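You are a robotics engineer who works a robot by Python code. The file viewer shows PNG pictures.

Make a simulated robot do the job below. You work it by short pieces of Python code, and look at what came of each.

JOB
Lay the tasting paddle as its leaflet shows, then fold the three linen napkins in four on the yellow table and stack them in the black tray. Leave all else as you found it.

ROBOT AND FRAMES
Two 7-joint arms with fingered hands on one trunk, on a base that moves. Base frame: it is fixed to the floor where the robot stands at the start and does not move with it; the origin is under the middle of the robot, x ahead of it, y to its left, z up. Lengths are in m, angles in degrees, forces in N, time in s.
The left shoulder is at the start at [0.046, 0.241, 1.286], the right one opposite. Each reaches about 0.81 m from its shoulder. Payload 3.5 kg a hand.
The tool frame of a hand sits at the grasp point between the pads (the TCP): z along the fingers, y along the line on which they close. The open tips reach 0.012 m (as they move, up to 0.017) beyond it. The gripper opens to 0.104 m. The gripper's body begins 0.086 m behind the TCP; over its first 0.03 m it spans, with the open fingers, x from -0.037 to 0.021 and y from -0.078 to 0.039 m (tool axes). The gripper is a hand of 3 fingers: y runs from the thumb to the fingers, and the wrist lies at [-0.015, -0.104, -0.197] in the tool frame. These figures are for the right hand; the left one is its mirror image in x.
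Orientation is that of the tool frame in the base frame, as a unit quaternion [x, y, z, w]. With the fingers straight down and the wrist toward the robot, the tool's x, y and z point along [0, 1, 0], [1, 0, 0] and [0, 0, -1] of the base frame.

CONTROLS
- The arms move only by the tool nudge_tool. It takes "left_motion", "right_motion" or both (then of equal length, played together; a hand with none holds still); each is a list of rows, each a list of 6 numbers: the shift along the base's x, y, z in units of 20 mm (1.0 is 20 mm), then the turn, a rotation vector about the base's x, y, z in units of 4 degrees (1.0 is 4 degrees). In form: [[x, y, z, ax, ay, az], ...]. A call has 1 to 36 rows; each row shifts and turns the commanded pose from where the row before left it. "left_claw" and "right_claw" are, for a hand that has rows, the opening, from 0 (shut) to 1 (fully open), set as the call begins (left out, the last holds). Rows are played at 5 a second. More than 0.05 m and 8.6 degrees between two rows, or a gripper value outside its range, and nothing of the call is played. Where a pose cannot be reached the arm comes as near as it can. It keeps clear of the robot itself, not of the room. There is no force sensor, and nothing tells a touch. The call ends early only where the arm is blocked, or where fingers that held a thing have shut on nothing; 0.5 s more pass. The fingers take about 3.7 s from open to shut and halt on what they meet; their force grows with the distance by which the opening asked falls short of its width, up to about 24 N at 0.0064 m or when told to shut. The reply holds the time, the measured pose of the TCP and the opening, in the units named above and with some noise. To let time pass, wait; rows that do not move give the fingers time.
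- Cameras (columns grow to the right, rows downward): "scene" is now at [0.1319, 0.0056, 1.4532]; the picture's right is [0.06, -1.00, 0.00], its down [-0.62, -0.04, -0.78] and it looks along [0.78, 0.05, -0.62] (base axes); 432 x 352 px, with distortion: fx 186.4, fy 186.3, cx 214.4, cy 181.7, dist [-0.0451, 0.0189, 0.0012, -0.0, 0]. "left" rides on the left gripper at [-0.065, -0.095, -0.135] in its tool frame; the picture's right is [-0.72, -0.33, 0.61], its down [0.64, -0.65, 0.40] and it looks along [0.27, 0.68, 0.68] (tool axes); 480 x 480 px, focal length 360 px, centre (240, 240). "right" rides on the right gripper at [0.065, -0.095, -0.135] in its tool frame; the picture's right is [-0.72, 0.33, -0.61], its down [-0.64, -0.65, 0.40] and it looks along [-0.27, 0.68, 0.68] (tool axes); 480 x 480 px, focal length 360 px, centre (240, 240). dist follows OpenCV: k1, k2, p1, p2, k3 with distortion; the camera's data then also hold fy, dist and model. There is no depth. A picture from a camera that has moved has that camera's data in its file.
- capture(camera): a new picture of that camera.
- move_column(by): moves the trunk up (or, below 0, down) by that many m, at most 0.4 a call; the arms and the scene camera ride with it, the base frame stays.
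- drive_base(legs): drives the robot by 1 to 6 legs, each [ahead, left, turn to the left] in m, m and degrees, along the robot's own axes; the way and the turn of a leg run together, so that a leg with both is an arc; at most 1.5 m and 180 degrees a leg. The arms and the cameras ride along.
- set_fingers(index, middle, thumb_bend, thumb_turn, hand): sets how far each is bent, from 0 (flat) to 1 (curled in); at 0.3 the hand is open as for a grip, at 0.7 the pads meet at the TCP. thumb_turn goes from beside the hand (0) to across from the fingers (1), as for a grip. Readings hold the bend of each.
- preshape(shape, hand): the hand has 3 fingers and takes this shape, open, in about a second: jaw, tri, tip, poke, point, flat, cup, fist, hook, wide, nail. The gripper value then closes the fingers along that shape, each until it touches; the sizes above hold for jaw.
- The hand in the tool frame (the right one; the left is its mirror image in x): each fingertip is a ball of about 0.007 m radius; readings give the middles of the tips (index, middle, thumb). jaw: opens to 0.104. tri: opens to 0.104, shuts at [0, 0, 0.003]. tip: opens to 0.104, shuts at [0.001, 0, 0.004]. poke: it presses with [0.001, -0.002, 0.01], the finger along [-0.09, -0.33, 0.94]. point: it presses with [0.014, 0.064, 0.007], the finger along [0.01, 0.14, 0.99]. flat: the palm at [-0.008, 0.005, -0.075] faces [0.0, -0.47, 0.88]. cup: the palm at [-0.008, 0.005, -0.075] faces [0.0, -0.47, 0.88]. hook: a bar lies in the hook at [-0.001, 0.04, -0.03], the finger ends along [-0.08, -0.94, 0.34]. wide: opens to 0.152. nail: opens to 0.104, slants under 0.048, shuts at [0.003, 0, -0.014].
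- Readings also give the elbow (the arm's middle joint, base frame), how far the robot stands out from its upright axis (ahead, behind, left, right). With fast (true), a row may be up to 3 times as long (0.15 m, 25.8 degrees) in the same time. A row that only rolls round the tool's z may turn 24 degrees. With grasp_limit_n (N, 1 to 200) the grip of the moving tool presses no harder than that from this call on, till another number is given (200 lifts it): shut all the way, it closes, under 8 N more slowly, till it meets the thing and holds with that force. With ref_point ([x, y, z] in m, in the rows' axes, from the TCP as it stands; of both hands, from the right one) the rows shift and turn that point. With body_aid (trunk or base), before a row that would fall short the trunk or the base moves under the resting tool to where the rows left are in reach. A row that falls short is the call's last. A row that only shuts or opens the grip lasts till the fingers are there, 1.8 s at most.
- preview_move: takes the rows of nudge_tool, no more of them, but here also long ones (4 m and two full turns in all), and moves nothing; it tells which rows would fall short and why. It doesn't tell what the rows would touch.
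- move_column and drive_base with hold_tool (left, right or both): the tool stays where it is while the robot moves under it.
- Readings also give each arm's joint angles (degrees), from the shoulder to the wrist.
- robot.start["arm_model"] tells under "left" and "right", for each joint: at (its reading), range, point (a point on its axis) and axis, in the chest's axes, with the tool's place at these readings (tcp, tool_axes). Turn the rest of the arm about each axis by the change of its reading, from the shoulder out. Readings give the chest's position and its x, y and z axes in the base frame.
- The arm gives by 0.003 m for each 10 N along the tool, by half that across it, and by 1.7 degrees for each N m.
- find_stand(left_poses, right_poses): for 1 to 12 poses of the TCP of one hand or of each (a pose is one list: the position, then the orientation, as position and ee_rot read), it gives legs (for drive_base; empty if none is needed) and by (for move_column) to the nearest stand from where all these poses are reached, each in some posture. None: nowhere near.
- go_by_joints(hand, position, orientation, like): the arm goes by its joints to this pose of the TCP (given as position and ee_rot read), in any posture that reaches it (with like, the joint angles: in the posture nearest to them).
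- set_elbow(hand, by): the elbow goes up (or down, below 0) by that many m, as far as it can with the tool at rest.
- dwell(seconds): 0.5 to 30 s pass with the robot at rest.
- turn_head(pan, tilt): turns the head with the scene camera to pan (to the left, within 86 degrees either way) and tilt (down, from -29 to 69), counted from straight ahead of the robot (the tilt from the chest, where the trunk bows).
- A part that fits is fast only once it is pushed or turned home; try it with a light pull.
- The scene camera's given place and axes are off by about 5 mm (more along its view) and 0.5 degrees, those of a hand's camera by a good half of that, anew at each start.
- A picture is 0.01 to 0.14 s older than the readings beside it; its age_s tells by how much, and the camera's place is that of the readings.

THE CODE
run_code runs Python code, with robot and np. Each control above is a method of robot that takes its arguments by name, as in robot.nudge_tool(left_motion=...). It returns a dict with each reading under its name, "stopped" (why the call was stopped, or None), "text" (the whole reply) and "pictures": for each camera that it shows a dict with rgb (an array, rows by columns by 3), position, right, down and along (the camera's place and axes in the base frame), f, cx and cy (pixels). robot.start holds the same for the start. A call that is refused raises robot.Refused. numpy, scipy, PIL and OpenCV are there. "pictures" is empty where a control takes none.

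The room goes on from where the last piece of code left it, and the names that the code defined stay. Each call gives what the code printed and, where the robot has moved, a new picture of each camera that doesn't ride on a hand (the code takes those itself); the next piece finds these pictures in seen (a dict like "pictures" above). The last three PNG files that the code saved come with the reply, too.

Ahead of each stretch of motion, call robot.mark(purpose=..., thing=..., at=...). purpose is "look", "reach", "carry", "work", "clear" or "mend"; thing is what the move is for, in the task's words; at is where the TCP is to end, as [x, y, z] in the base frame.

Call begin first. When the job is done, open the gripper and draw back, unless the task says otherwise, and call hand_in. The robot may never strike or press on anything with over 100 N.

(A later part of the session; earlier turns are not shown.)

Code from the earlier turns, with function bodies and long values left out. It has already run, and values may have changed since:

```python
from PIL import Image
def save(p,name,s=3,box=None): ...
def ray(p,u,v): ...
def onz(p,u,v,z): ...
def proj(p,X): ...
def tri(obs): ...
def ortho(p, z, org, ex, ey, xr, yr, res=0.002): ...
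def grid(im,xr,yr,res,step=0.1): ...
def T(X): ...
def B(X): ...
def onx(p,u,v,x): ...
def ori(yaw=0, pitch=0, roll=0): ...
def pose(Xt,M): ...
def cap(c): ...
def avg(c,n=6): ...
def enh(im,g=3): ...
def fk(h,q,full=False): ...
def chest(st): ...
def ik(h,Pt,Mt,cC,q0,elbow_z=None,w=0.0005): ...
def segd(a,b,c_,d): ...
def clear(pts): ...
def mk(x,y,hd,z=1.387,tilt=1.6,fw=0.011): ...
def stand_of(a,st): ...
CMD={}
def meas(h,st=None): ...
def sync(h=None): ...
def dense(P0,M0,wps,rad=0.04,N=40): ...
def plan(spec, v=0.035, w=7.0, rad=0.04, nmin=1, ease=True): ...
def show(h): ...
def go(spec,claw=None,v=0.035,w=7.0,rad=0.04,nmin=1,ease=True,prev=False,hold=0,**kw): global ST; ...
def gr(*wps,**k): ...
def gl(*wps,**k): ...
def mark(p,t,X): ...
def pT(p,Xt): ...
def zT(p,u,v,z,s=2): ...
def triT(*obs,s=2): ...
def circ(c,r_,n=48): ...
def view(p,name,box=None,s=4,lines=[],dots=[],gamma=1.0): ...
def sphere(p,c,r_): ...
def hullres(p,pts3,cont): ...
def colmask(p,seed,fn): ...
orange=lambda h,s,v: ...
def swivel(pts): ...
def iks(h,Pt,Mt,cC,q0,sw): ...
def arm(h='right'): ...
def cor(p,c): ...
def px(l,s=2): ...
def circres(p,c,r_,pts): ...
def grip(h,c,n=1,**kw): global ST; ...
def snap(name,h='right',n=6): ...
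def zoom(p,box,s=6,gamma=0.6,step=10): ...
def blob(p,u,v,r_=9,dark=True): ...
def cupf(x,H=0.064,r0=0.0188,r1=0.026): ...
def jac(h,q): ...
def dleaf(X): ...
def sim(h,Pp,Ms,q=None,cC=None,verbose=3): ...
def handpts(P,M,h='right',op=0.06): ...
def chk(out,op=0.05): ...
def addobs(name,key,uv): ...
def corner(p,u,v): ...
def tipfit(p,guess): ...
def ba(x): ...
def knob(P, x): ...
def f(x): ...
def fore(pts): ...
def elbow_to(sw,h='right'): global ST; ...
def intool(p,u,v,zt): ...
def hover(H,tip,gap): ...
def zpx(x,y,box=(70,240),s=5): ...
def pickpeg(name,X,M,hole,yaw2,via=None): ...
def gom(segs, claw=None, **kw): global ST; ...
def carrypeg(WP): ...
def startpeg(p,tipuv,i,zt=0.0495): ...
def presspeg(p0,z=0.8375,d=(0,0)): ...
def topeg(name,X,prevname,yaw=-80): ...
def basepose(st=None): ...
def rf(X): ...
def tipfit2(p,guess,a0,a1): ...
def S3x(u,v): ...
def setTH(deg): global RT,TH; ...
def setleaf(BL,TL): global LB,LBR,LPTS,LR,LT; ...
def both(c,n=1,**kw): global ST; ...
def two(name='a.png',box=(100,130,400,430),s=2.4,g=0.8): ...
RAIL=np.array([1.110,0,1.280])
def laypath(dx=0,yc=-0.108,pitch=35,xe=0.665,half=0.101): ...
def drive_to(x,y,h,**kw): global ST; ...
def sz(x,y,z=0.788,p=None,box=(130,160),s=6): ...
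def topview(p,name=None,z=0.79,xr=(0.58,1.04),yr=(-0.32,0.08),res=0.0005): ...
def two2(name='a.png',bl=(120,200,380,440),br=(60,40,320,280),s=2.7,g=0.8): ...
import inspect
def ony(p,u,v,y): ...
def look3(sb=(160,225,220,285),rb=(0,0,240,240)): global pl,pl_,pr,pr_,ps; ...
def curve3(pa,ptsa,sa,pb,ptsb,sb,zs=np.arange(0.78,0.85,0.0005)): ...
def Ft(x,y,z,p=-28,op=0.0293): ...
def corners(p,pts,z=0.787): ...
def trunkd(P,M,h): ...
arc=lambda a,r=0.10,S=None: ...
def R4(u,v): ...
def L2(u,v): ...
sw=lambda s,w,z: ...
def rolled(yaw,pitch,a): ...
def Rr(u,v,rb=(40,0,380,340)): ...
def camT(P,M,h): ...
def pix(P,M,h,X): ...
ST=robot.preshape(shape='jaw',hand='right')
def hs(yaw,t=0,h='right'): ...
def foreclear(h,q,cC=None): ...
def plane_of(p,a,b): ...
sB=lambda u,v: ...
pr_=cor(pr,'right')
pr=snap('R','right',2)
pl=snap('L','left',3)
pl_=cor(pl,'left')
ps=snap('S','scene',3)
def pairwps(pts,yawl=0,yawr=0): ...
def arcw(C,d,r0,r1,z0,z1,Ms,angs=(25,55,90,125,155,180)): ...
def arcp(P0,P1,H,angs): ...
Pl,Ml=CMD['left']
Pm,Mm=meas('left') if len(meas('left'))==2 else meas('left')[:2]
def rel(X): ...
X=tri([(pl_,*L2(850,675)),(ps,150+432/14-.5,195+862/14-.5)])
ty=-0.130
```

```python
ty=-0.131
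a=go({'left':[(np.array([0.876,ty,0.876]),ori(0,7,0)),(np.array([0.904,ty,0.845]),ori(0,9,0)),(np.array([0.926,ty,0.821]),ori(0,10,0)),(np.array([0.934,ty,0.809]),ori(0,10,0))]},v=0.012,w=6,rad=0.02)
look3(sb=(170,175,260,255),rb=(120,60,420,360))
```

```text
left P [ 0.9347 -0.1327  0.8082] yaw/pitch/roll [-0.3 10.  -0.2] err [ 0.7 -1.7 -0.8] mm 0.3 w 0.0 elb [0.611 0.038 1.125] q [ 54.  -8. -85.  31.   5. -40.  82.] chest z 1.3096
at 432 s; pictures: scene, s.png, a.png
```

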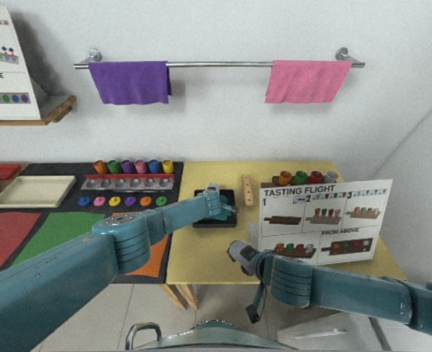

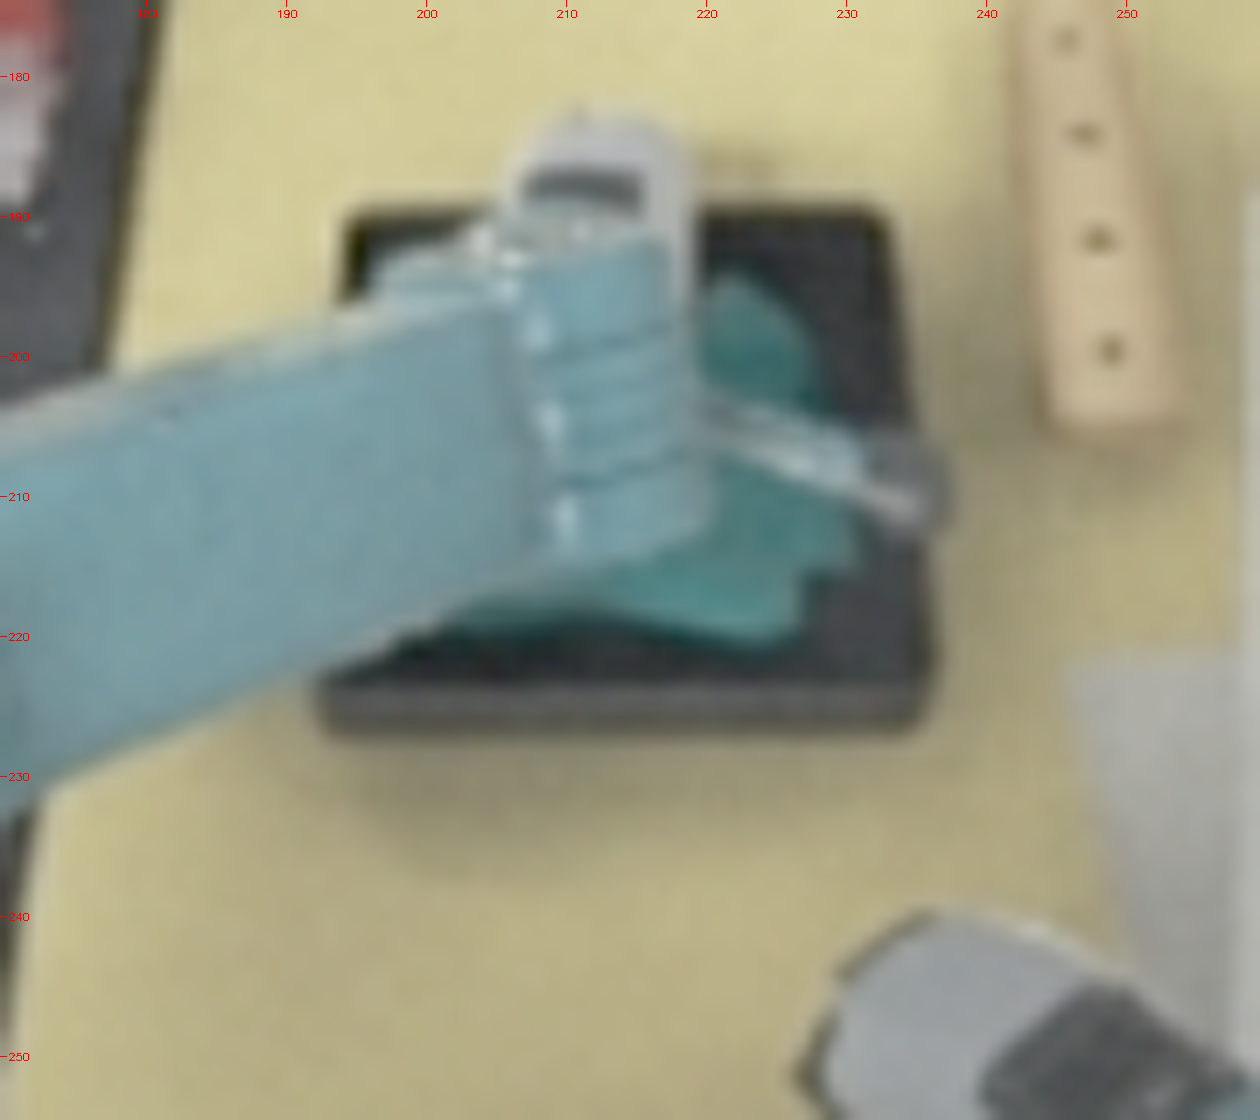

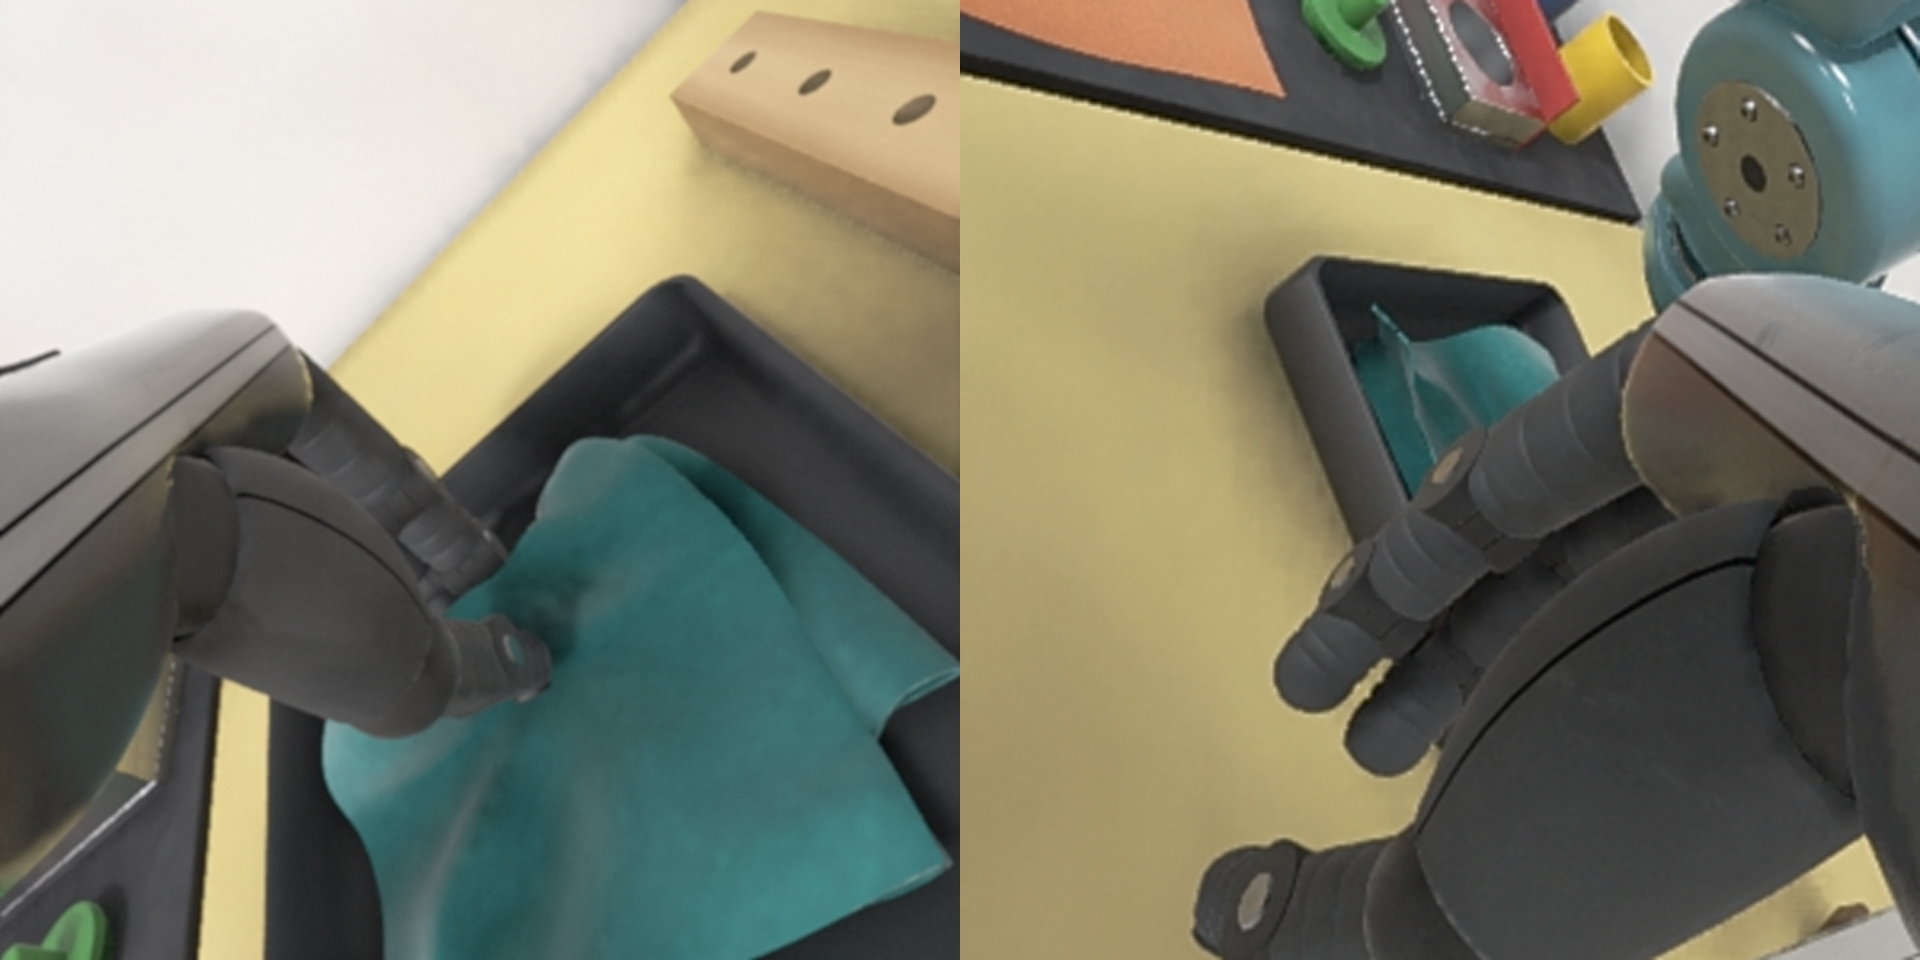

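```python
Pl,Ml=CMD['left']
mark('clear','teal napkin',(0.87,-0.02,0.95))
a=gom([({'left':[(Pl+[0.012,0,0.006],Ml)]},dict(v=0.0018,ease=False)),
       ({'left':[(Pl+[0.012,0.003,0.05],ori(0,12,0)),(np.array([0.87,-0.02,0.95]),ori(-15,15,0))]},dict(v=0.022,rad=0.03))],claw=0.42)
look3(sb=(170,175,260,255),rb=(120,60,420,360))
```

```text
left P [ 0.8692 -0.0214  0.9489] yaw/pitch/roll [-15.2  14.8   0.1] err [-0.8 -1.4 -1.1] mm 0.3 w 0.044 elb [0.597 0.274 1.171] q [ 60.  38. -85. 104.  12. -55.  72.] chest z 1.3093
at 437 s; pictures: scene, s.png, a.png
```

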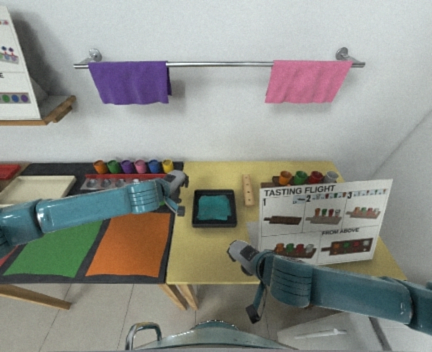

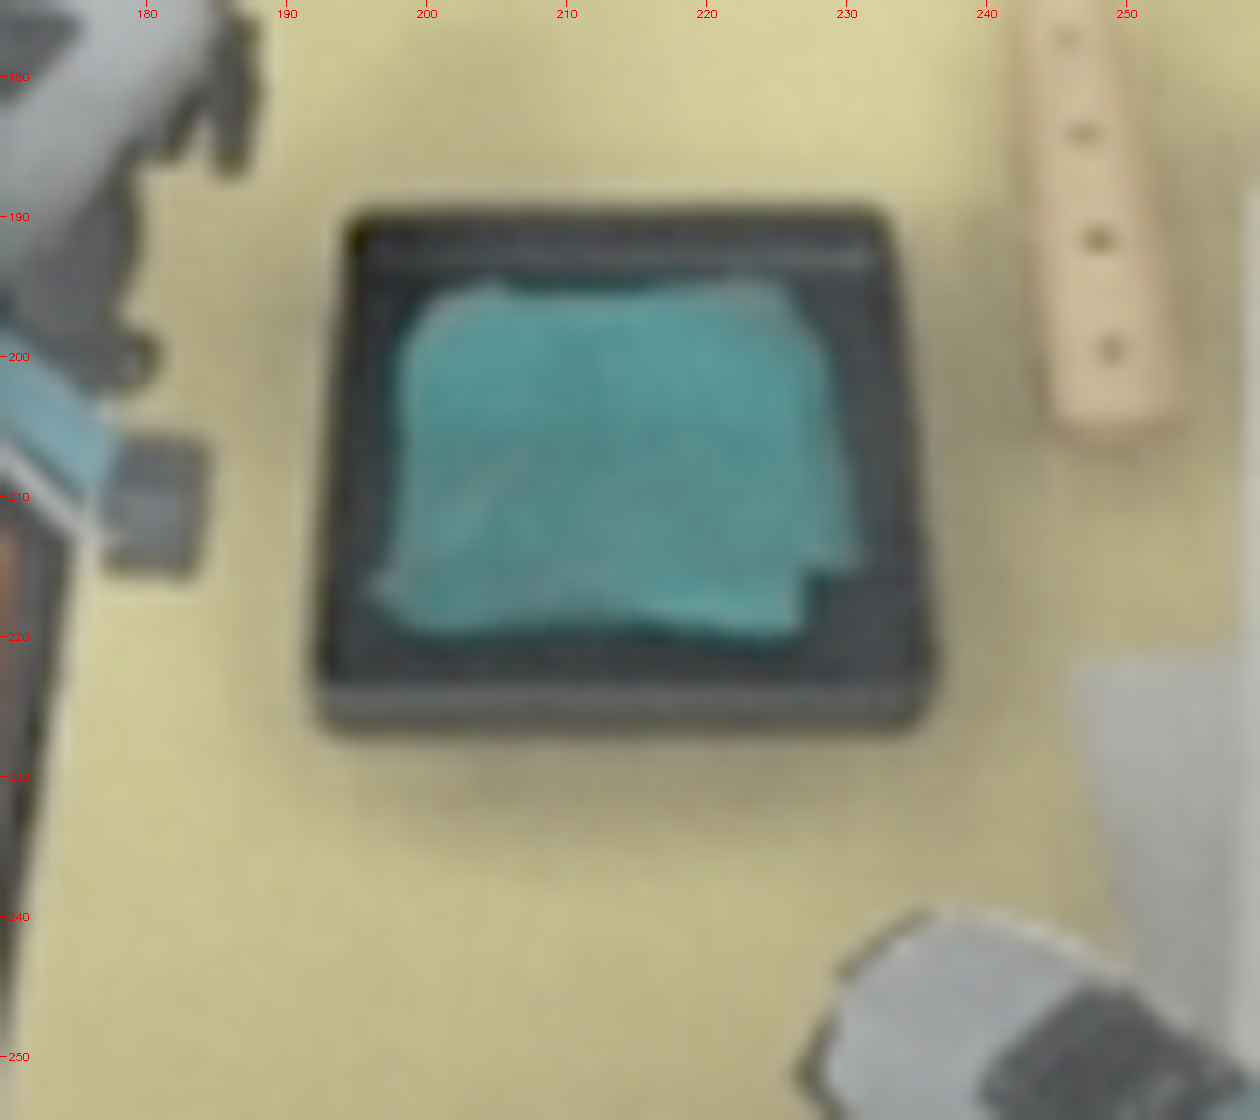

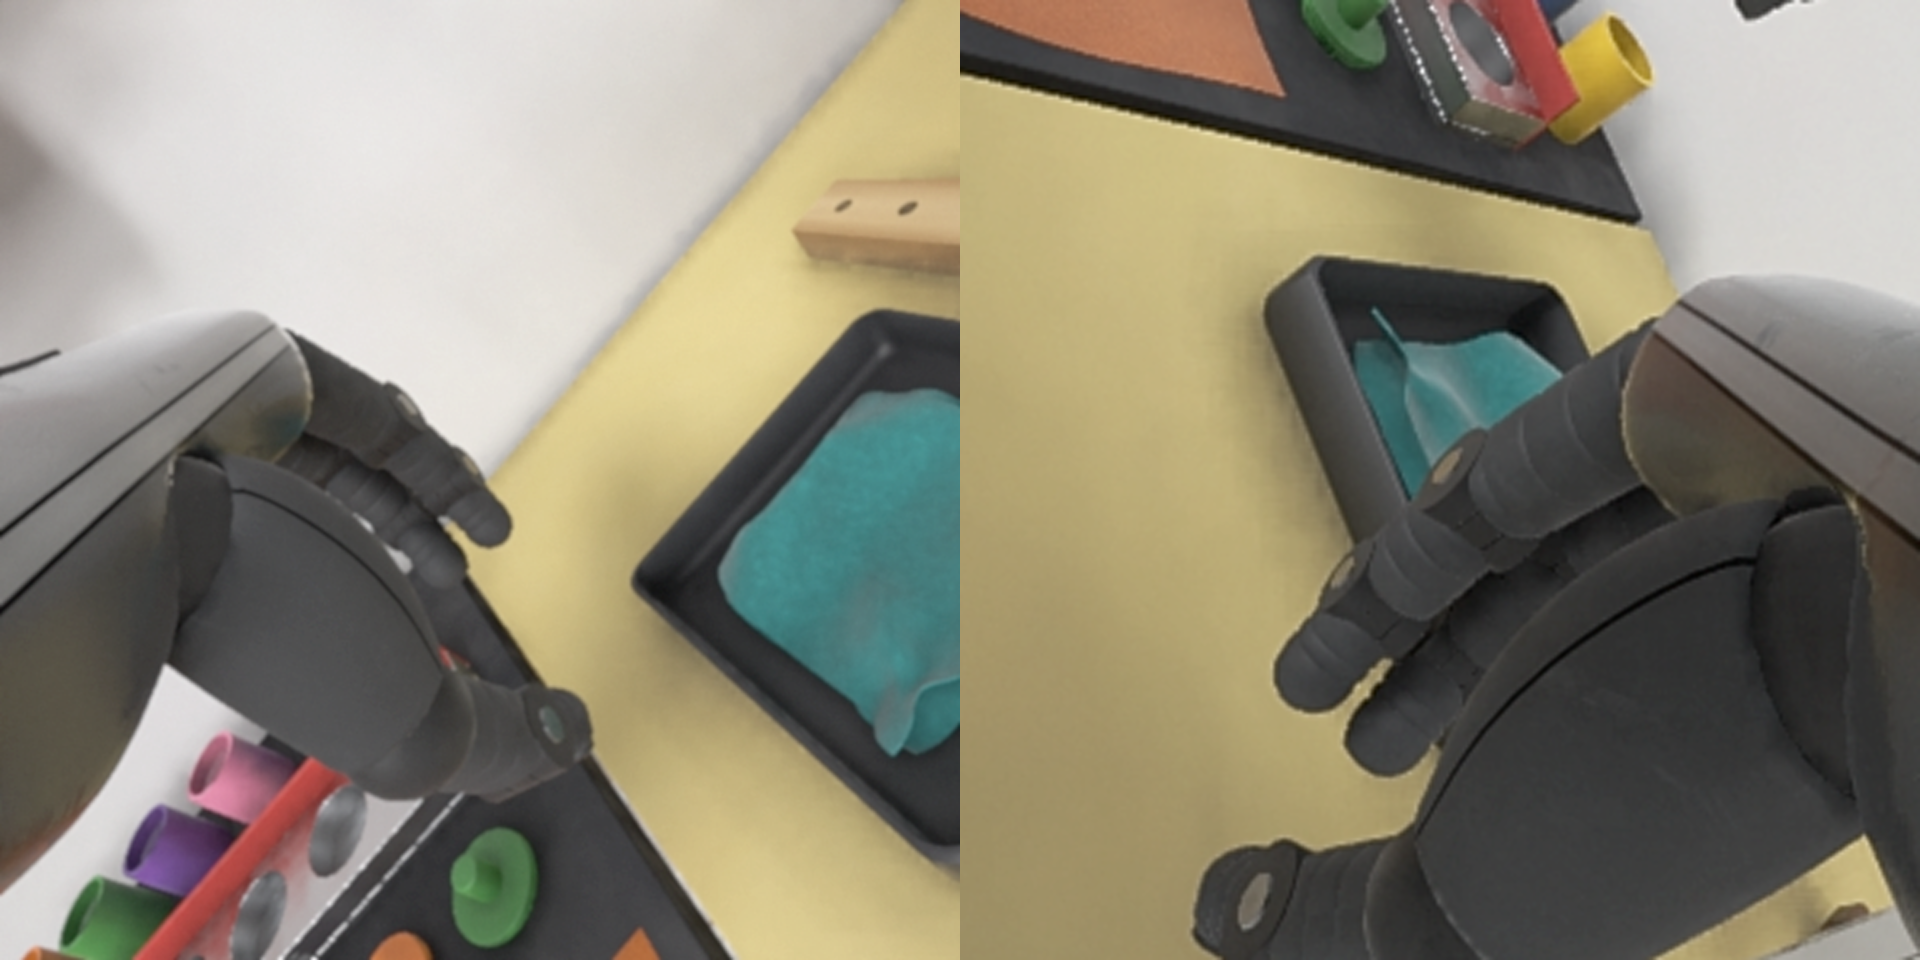

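```python
a_=topview(ps,None,z=0.797,xr=(0.8,1.02),yr=(-0.24,-0.02))
b_=topview(pl_,None,z=0.797,xr=(0.8,1.02),yr=(-0.24,-0.02))
c_=topview(pr_,None,z=0.797,xr=(0.8,1.02),yr=(-0.24,-0.02))
Image.fromarray(np.hstack([a_,b_,c_])).save('b.png')
Image.fromarray(np.hstack([view(pl,None,(300,150,480,420),4,gamma=0.7),view(pr,None,(205,120,340,255),8,gamma=0.7)])).save('a.png')
def R2(u,v,rb=(120,60,420,360)): s=960/(rb[3]-rb[1]);return (rb[0]+(u-960+.5)/s-.5,rb[1]+(v+.5)/s-.5)
X=tri([(pl_,*L2(893,755)),(pr_,*R2(1373,309))]);print('top corner',T(X[0]).round(4),X[1])
X=tri([(pl_,*L2(722,575)),(pr_,*R2(1508,334))]);print('spine end',T(X[0]).round(4),X[1])
X=tri([(pl_,*L2(915,753)),(pr_,*R2(1357,343))]);print('bot corner',T(X[0]).round(4),X[1])
```

```text
top corner [ 0.8575 -0.0598  0.8048] [0.0001, 0.0001]
spine end [ 0.9532 -0.0703  0.8057] [0.0056, 0.0056]
bot corner [ 0.8603 -0.0656  0.7905] [0.0001, 0.0001]
at 437 s; pictures: b.png, a.png
```

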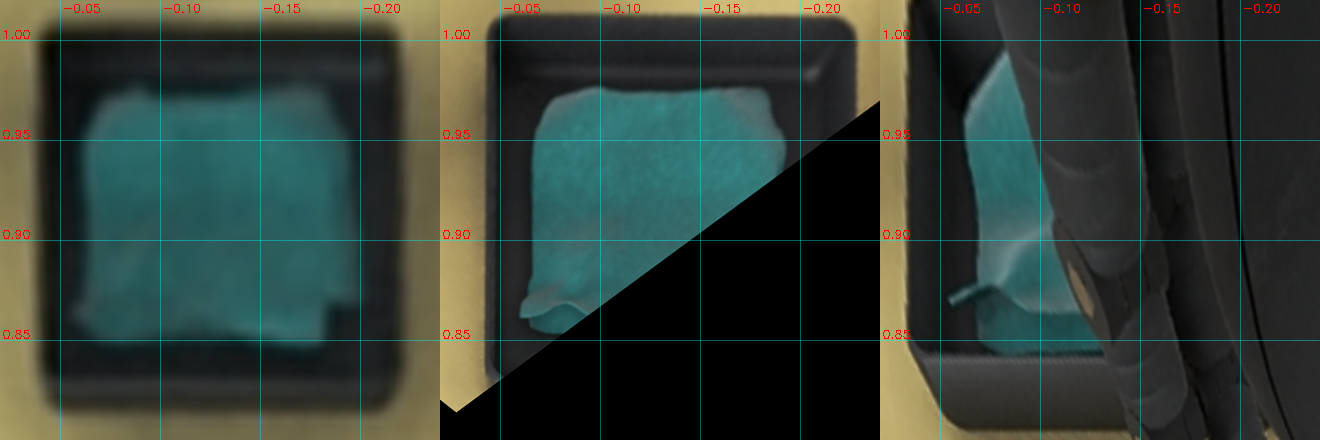

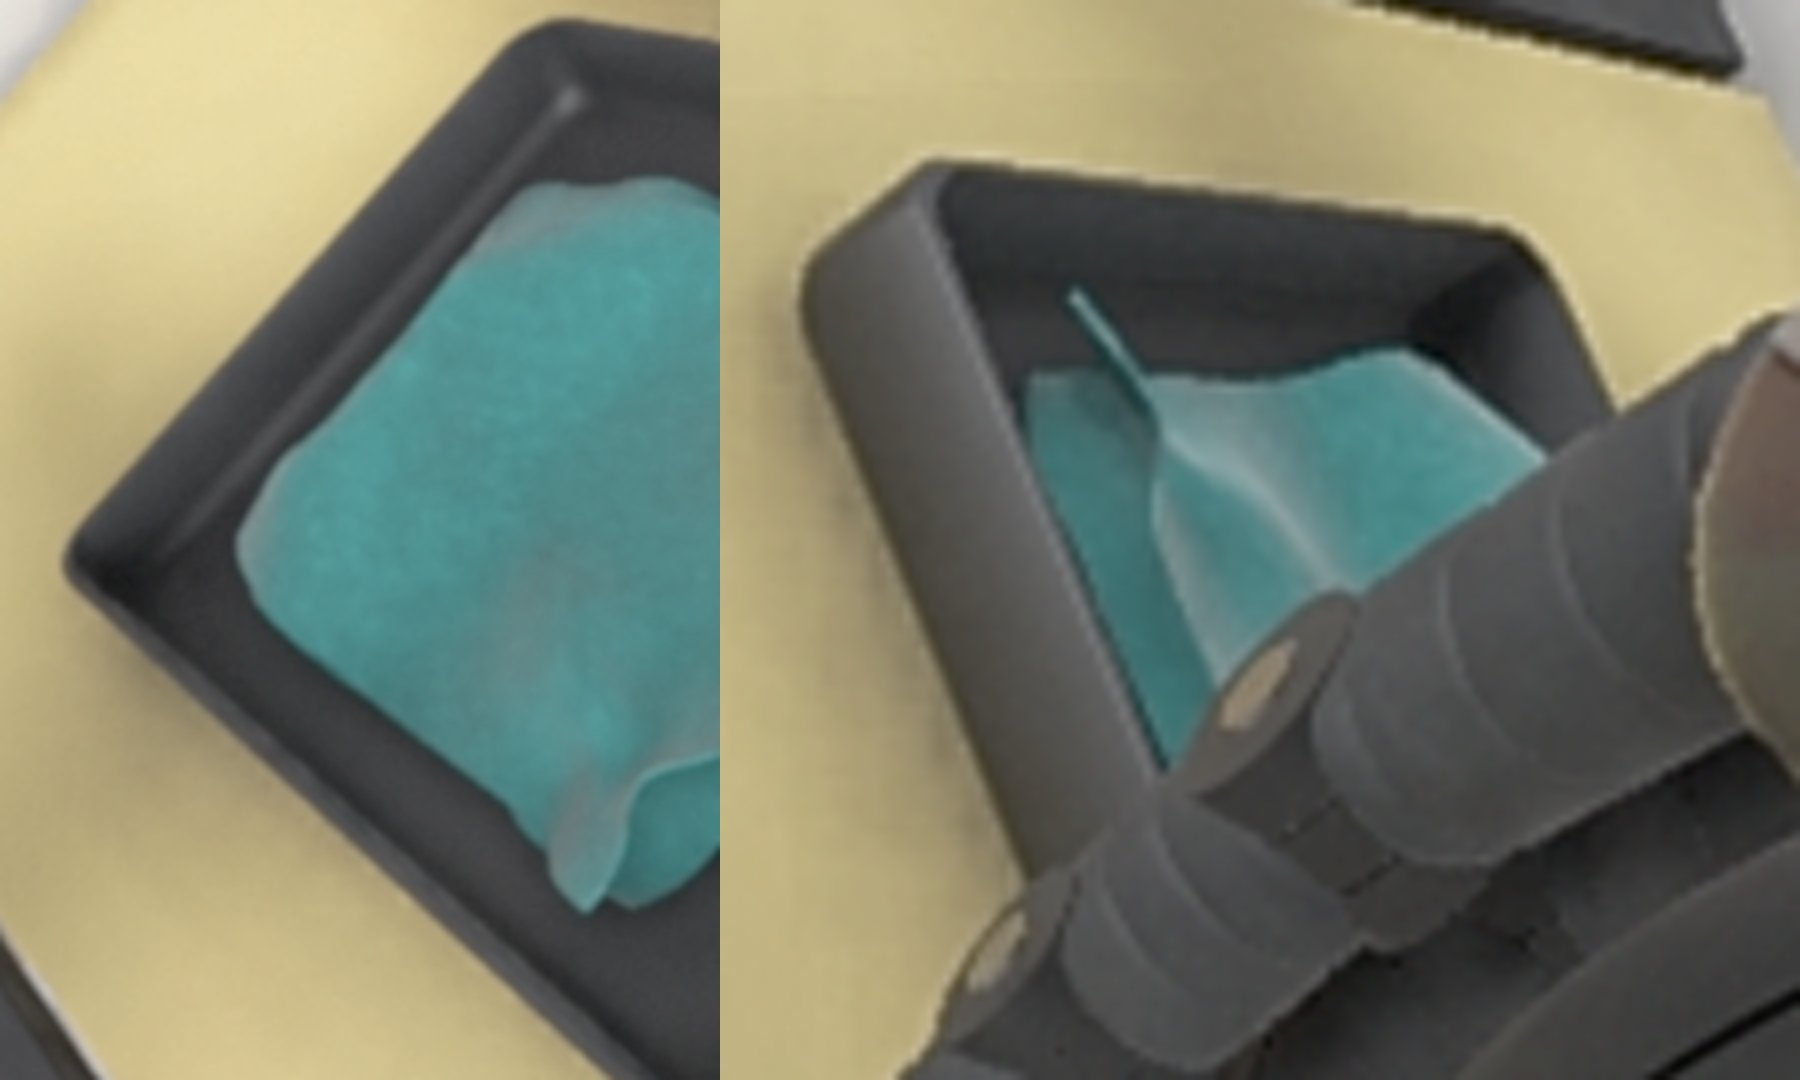

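```python
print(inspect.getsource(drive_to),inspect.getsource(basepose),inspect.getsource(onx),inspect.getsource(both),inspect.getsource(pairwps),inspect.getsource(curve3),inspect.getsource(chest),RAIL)
Image.fromarray(zoom(ps,(75,45,185,115),14)).save('s.png')
Image.fromarray(zoom(ps,(255,45,365,115),14)).save('a.png')
c,C=chest(ST);b0,hd=basepose();print(c,b0,hd)
for bx,by in ((0.355,0.10),(0.355,0.145)):
    cC=(c+np.array([bx-b0[0],by-b0[1],0]),C)
    for h,y in (('left',0.246),('right',0.044)):
        for P,p in (((1.1065,y,1.2866),28),((1.09,y,1.36),30),((1.05,y,1.42),35)):
            q,e,er,pts=iks(h,P,ori(0,p),cC,ST[h+'_joint angles'],-70 if h=='left' else 70);print(bx,by,h,P,q.round(),round(e,4),round(er,1))
```

```text
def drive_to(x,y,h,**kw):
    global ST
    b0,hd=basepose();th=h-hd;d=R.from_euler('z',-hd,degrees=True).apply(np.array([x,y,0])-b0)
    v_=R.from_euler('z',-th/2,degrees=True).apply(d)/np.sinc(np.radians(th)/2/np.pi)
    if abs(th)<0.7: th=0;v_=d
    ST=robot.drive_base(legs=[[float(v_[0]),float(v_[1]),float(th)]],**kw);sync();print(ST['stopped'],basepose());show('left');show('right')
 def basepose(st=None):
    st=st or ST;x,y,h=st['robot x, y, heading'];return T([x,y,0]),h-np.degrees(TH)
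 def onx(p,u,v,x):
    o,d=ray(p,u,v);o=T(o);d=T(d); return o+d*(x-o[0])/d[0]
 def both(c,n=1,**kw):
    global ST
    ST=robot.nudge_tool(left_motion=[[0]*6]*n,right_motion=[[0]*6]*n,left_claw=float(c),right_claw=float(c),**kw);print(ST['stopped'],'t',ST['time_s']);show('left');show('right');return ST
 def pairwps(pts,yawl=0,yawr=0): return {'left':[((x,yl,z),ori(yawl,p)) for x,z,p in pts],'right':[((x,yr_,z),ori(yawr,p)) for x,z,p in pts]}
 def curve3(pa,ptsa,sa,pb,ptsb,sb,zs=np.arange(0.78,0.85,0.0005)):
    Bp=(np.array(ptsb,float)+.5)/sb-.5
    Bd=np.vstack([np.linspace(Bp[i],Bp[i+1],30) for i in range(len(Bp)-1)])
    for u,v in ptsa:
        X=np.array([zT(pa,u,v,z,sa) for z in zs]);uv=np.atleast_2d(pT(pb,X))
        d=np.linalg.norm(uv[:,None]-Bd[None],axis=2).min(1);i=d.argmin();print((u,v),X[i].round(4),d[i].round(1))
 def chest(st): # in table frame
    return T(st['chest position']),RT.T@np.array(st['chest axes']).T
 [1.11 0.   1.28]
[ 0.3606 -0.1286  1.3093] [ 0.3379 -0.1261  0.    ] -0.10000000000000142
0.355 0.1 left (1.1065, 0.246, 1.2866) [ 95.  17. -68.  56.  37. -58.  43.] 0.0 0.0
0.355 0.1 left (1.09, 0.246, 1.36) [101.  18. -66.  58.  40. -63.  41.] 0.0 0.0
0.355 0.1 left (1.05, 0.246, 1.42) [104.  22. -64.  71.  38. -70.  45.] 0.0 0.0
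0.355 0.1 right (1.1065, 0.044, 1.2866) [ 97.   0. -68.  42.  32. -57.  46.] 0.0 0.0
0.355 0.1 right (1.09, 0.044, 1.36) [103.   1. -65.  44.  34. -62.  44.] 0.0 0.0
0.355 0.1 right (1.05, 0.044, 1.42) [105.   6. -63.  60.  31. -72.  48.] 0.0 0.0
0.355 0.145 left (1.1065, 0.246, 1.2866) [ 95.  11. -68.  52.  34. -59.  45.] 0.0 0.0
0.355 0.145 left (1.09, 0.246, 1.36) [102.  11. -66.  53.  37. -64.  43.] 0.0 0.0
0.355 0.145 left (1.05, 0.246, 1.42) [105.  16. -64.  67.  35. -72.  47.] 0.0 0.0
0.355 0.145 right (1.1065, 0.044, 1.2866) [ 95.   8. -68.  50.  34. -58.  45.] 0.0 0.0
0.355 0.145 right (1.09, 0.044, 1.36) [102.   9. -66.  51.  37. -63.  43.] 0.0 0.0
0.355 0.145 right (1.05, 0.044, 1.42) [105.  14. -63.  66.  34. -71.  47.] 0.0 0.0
at 437 s; pictures: s.png, a.png
```

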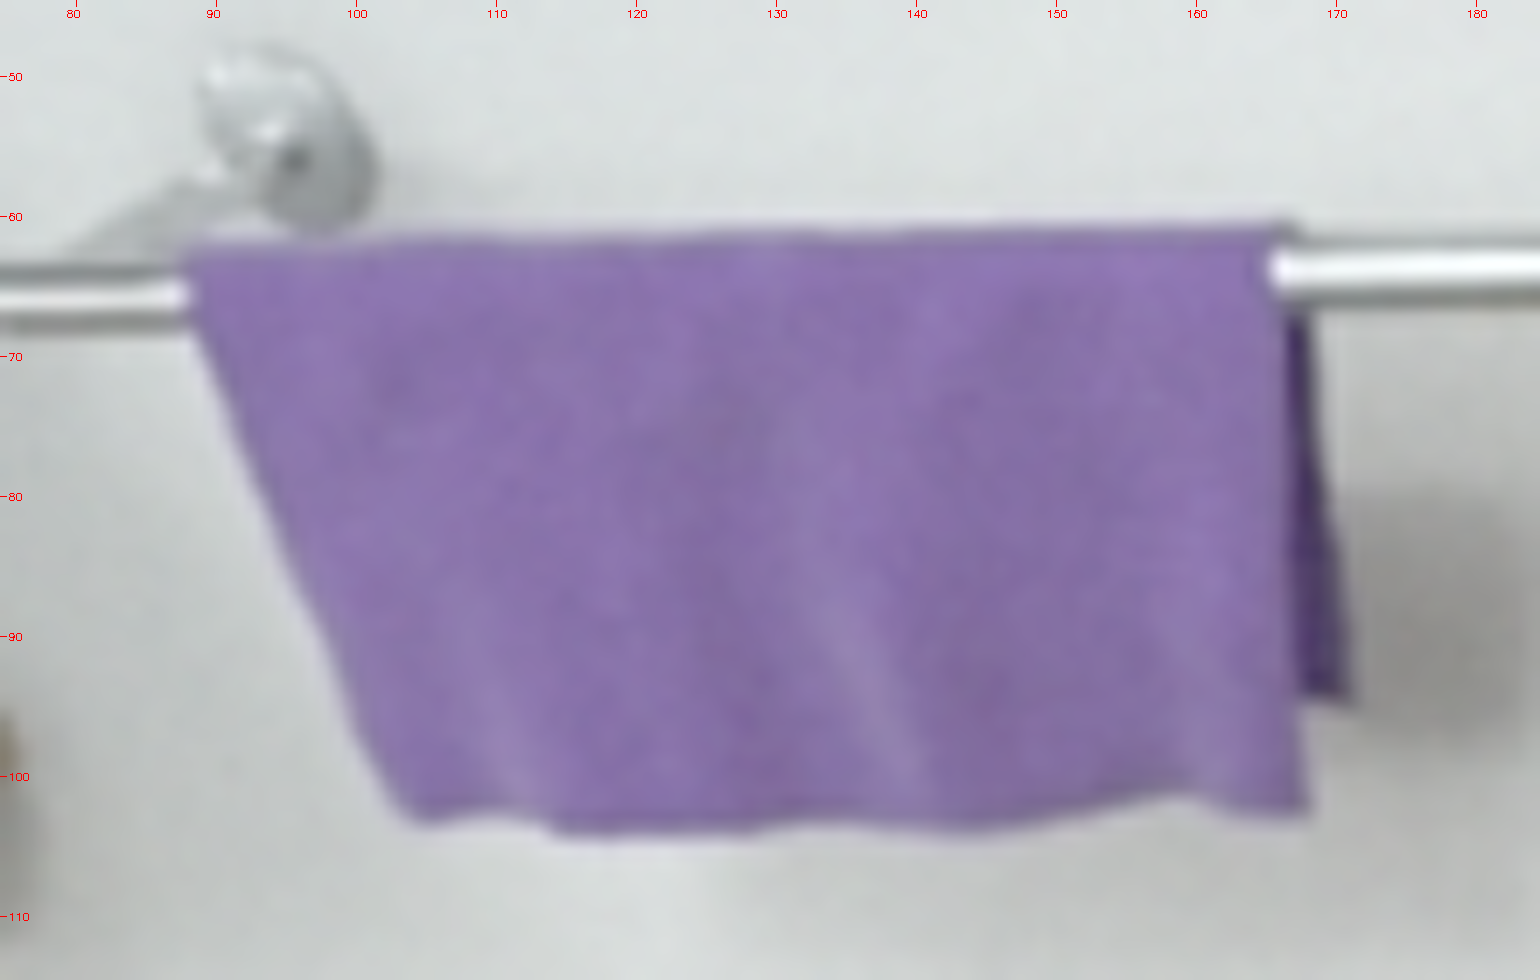

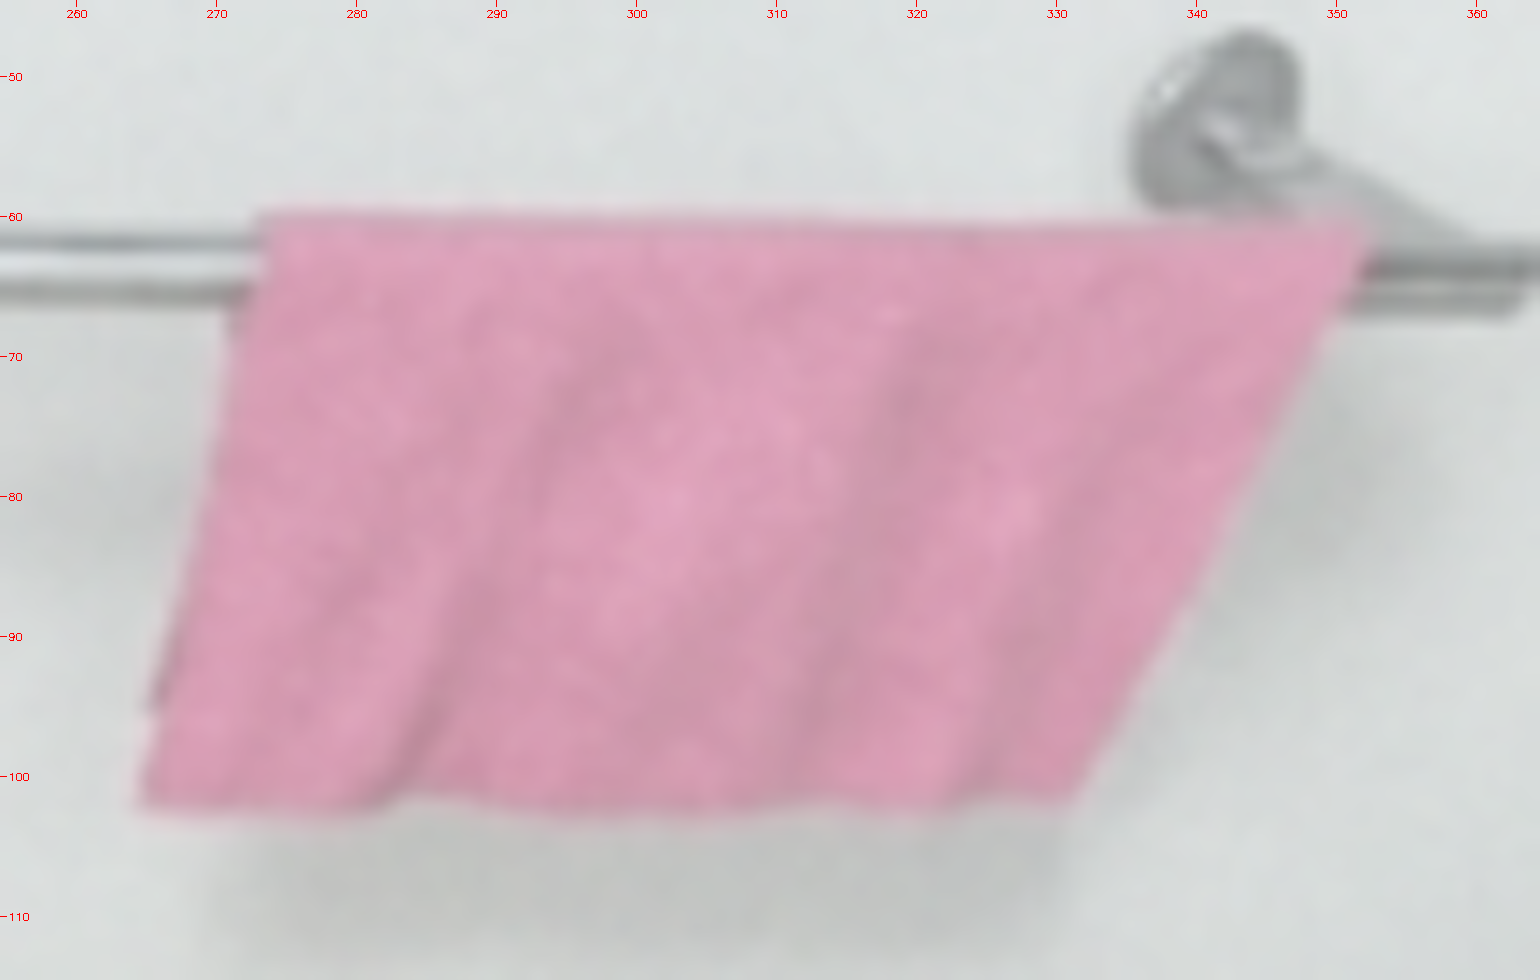

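```python
for nm,(u,v,x) in {'pL':(87.8,65.5,1.101),'pR':(165.3,63.5,1.101),'pFR':(168,103,1.099),'pBR':(171.3,95,1.121),'pFL':(103.5,103.3,1.099),'kL':(273.5,63.5,1.101),'kR':(352,64,1.101),'kFL':(264.3,102.5,1.099),'kBL':(264.8,95.5,1.121),'kFR':(331.3,102.2,1.099)}.items():
    print(nm,onx(ps,u-0.5,v-0.5,x).round(4))
mark('reach','purple napkin on the rail',(1.1065,0.246,1.2866))
drive_to(0.355,0.105,-0.1)
ps=snap('S','scene',3)
Image.fromarray(ps['rgb']).resize((1296,1056),Image.BICUBIC).save('b.png')
Image.fromarray(zoom(ps,(145,45,255,115),14)).save('s.png')
```

```text
pL [1.101  0.2573 1.2866]
pR [1.101  0.0176 1.2888]
pFR [1.099  0.0312 1.1658]
pBR [1.121  0.0198 1.1844]
pFL [1.099  0.2596 1.1683]
kL [ 1.101  -0.3129  1.2885]
kR [ 1.101  -0.5567  1.2895]
kFL [ 1.099  -0.3073  1.1666]
kBL [ 1.121  -0.3104  1.182 ]
kFR [ 1.099  -0.5462  1.1701]
None (array([0.3587, 0.1022, 0.    ]), np.float64(-0.5))
left P [0.8857 0.2108 0.9491] yaw/pitch/roll [-15.1  14.9   0.1] err [0. 0. 0.] mm 0.0 w 0.044 elb [0.614 0.506 1.171] q [ 60.  38. -85. 104.  12. -55.  72.] chest z 1.3093
right P [0.6604 0.0264 0.8994] yaw/pitch/roll [35.   1.9 -5.3] err [0. 0. 0.] mm 0.0 w 0.0254 elb [ 0.507 -0.309  1.085] q [ 29.  40. -76. 131.   2. -73.  47.] chest z 1.3093
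at 439 s; pictures: scene, b.png, s.png
```

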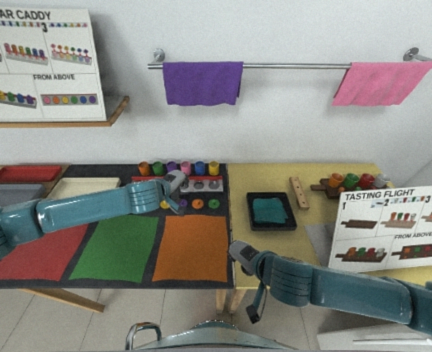

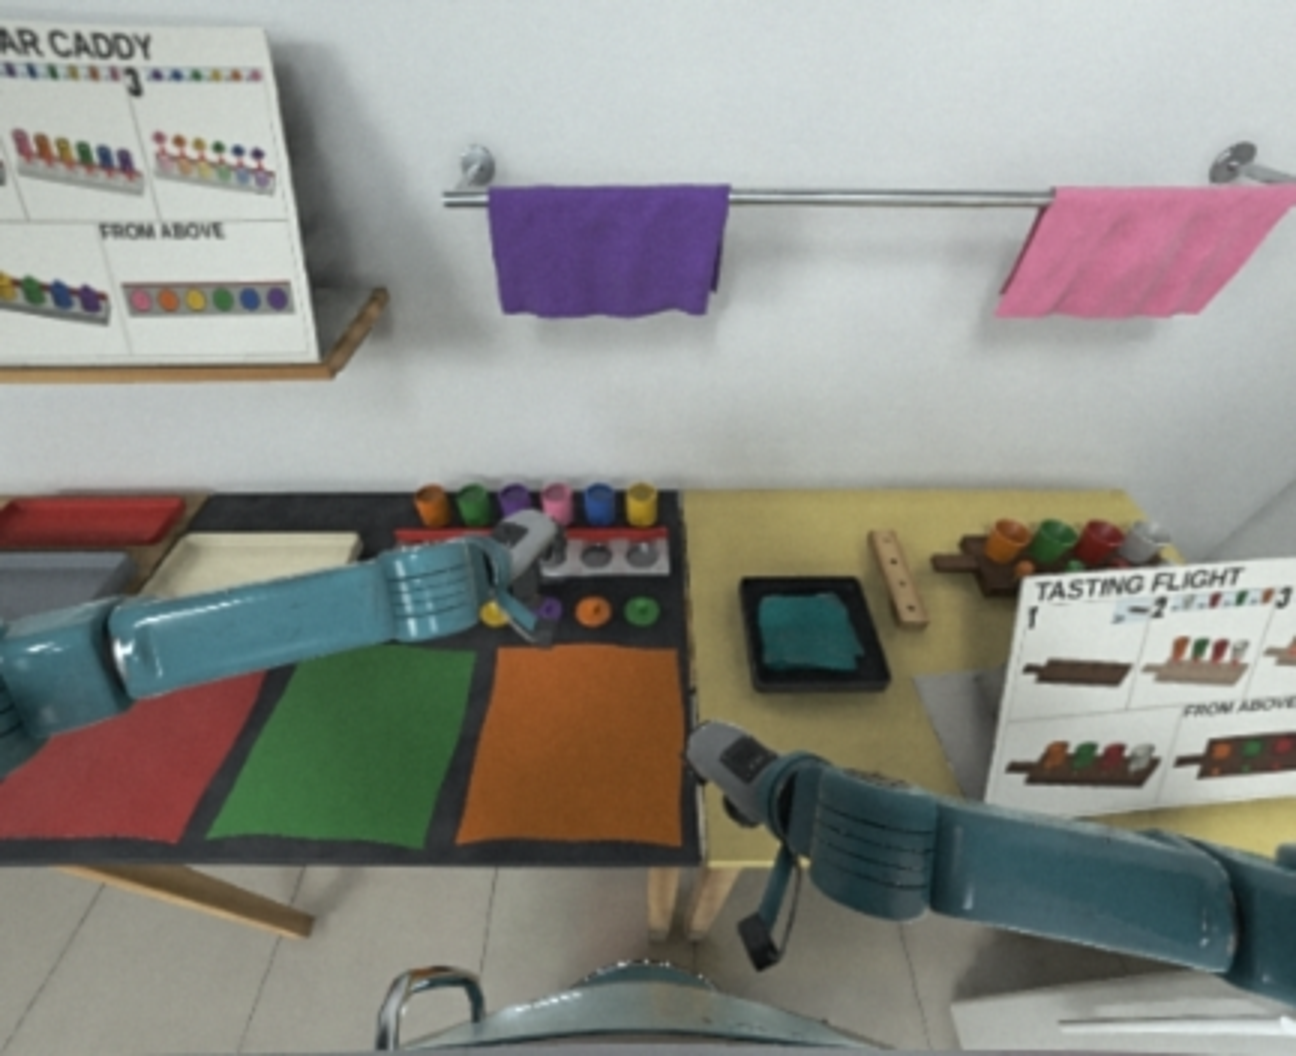

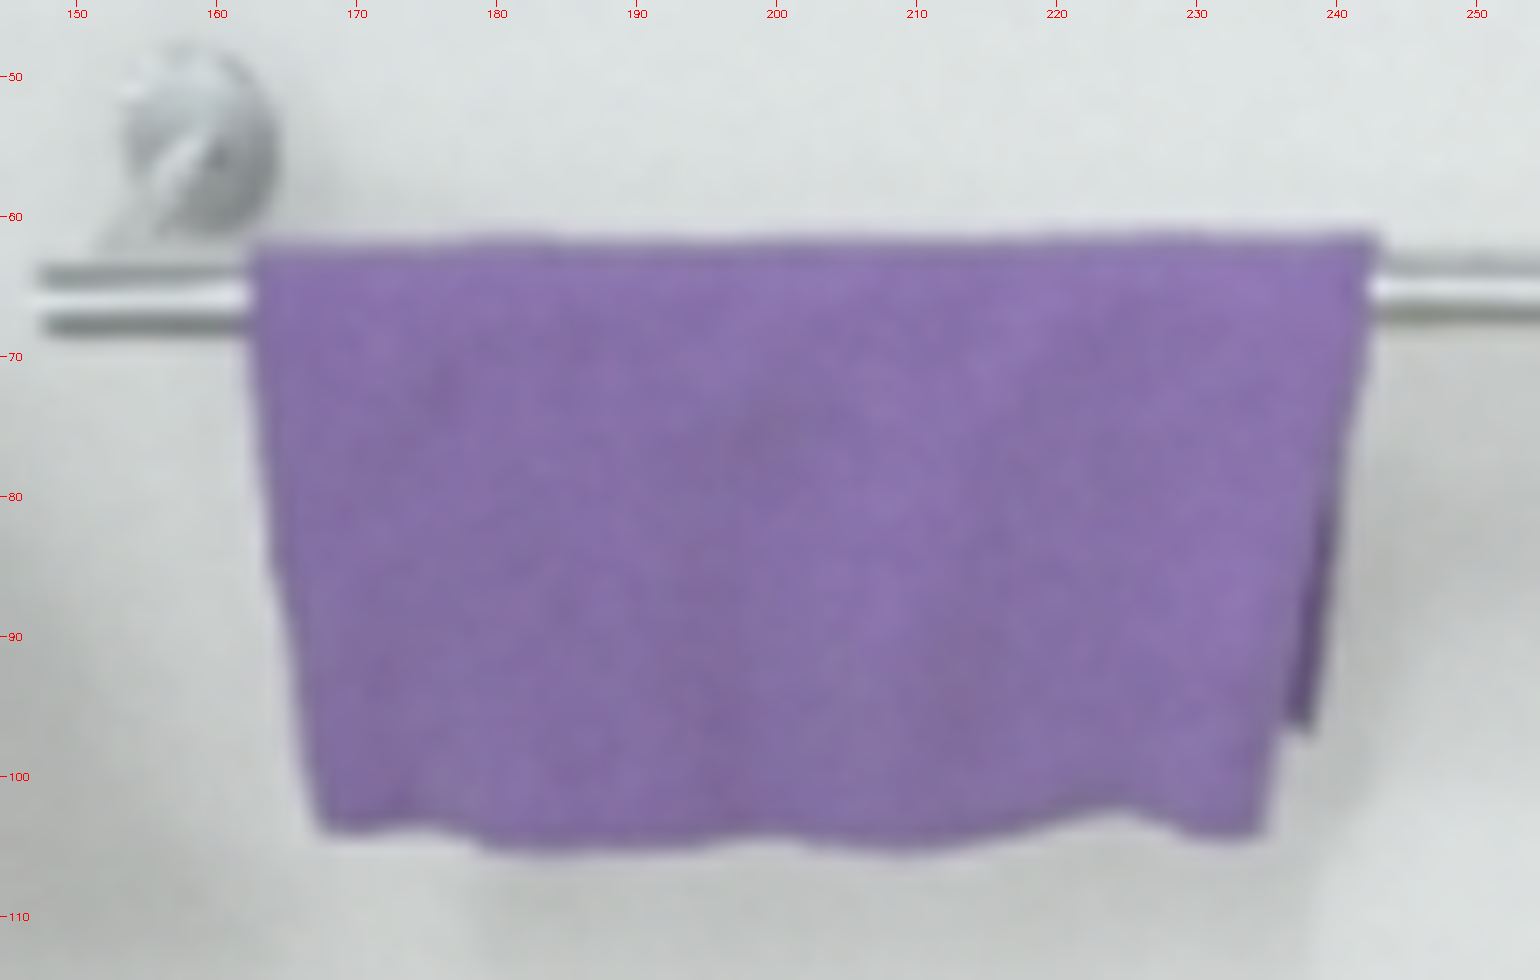

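```python
for nm,(u,v,x) in {'pL':(162.3,65.5,1.103),'pR':(242.6,64.5,1.103),'railL':(155,66,1.11),'railR':(248,65.2,1.11)}.items():
    print(nm,onx(ps,u-0.5,v-0.5,x).round(4))
yl,yr_=0.2345,0.0385
PIT=29;Mp=ori(0,PIT);Pp=np.array([1.110,0,1.280])-0.0075*Mp[:,2];Ppre=Pp-0.05*Mp[:,2];print(Pp,Ppre)
wl=[(np.array([0.93,0.225,1.15]),ori(-6,22)),(np.array([1.02,yl,1.335]),Mp),(Ppre+[0,yl,0],Mp)]
wr=[(np.array([0.83,0.035,1.12]),ori(15,18)),(np.array([1.0,yr_,1.335]),Mp),(Ppre+[0,yr_,0],Mp)]
out=go({'left':wl,'right':wr},v=0.04,w=7,rad=0.06,prev=True)
for h in out: q=sim(h,out[h][1],out[h][2],verbose=4)
```

```text
pL [1.103  0.2569 1.2876]
pR [1.103  0.016  1.2893]
railL [1.11   0.2811 1.2846]
railR [ 1.11   -0.0016  1.2856]
[1.1064 0.     1.2866] [1.0821 0.     1.3303]
17 every row is in reach
left fingertips at the last pose, as now bent (base frame): [[0.785, 0.817, 1.341], [0.775, 0.831, 1.341], [0.739, 0.792, 1.313]]
right fingertips at the last pose, as now bent (base frame): [[0.883, 0.661, 1.336], [0.892, 0.647, 1.336], [0.856, 0.635, 1.317]]
0 [0.886 0.211 0.949] [ 60.  38. -85. 104.  12. -55.  72.] err 0.000 sw -80 elb [0.61 0.51 1.17] leaf: fore 0.541 hand 0.488 cam 0.452
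4 [0.908 0.218 1.051] [ 70.  40. -81. 111.  20. -66.  71.] err 0.000 sw -79 elb [0.63 0.51 1.21] leaf: fore 0.557 hand 0.492 cam 0.460
8 [0.939 0.226 1.164] [ 81.  38. -75. 110.  29. -74.  67.] err 0.000 sw -77 elb [0.65 0.51 1.26] leaf: fore 0.590 hand 0.522 cam 0.491
12 [0.989 0.231 1.272] [ 92.  32. -70.  96.  36. -76.  60.] err 0.000 sw -76 elb [0.67 0.48 1.31] leaf: fore 0.634 hand 0.576 cam 0.539
16 [1.072 0.234 1.331] [ 99.  20. -69.  67.  38. -66.  48.] err 0.000 sw -73 elb [0.69 0.42 1.35] leaf: fore 0.666 hand 0.633 cam 0.579
17 [1.082 0.234 1.33 ] [ 99.  18. -69.  62.  39. -64.  46.] err 0.000 sw -73 elb [0.69 0.41 1.35] leaf: fore 0.667 hand 0.637 cam 0.581
0 [0.66  0.026 0.899] [ 29.  40. -76. 131.   3. -73.  47.] err 0.000 sw 55 elb [ 0.51 -0.31  1.08] leaf: fore 0.276 hand 0.302 cam 0.382
4 [0.746 0.031 1.011] [ 40.  35. -63. 134.  13. -84.  50.] err 0.000 sw 55 elb [ 0.56 -0.29  1.11] leaf: fore 0.254 hand 0.298 cam 0.384
8 [0.844 0.035 1.137] [ 55.  26. -52. 125.  20. -92.  51.] err 0.000 sw 52 elb [ 0.63 -0.25  1.15] leaf: fore 0.223 hand 0.318 cam 0.405
12 [0.942 0.037 1.262] [ 74.  16. -48. 103.  20. -93.  47.] err 0.000 sw 51 elb [ 0.68 -0.2   1.23] leaf: fore 0.246 hand 0.398 cam 0.471
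16 [1.068 0.038 1.331] [ 90.   3. -47.  60.  18. -73.  39.] err 0.000 sw 50 elb [ 0.7  -0.13  1.31] leaf: fore 0.328 hand 0.488 cam 0.531
17 [1.082 0.038 1.33 ] [ 92.   1. -47.  53.  18. -69.  38.] err 0.000 sw 50 elb [ 0.7  -0.12  1.32] leaf: fore 0.339 hand 0.493 cam 0.533
at 439 s; pictures: scene
```

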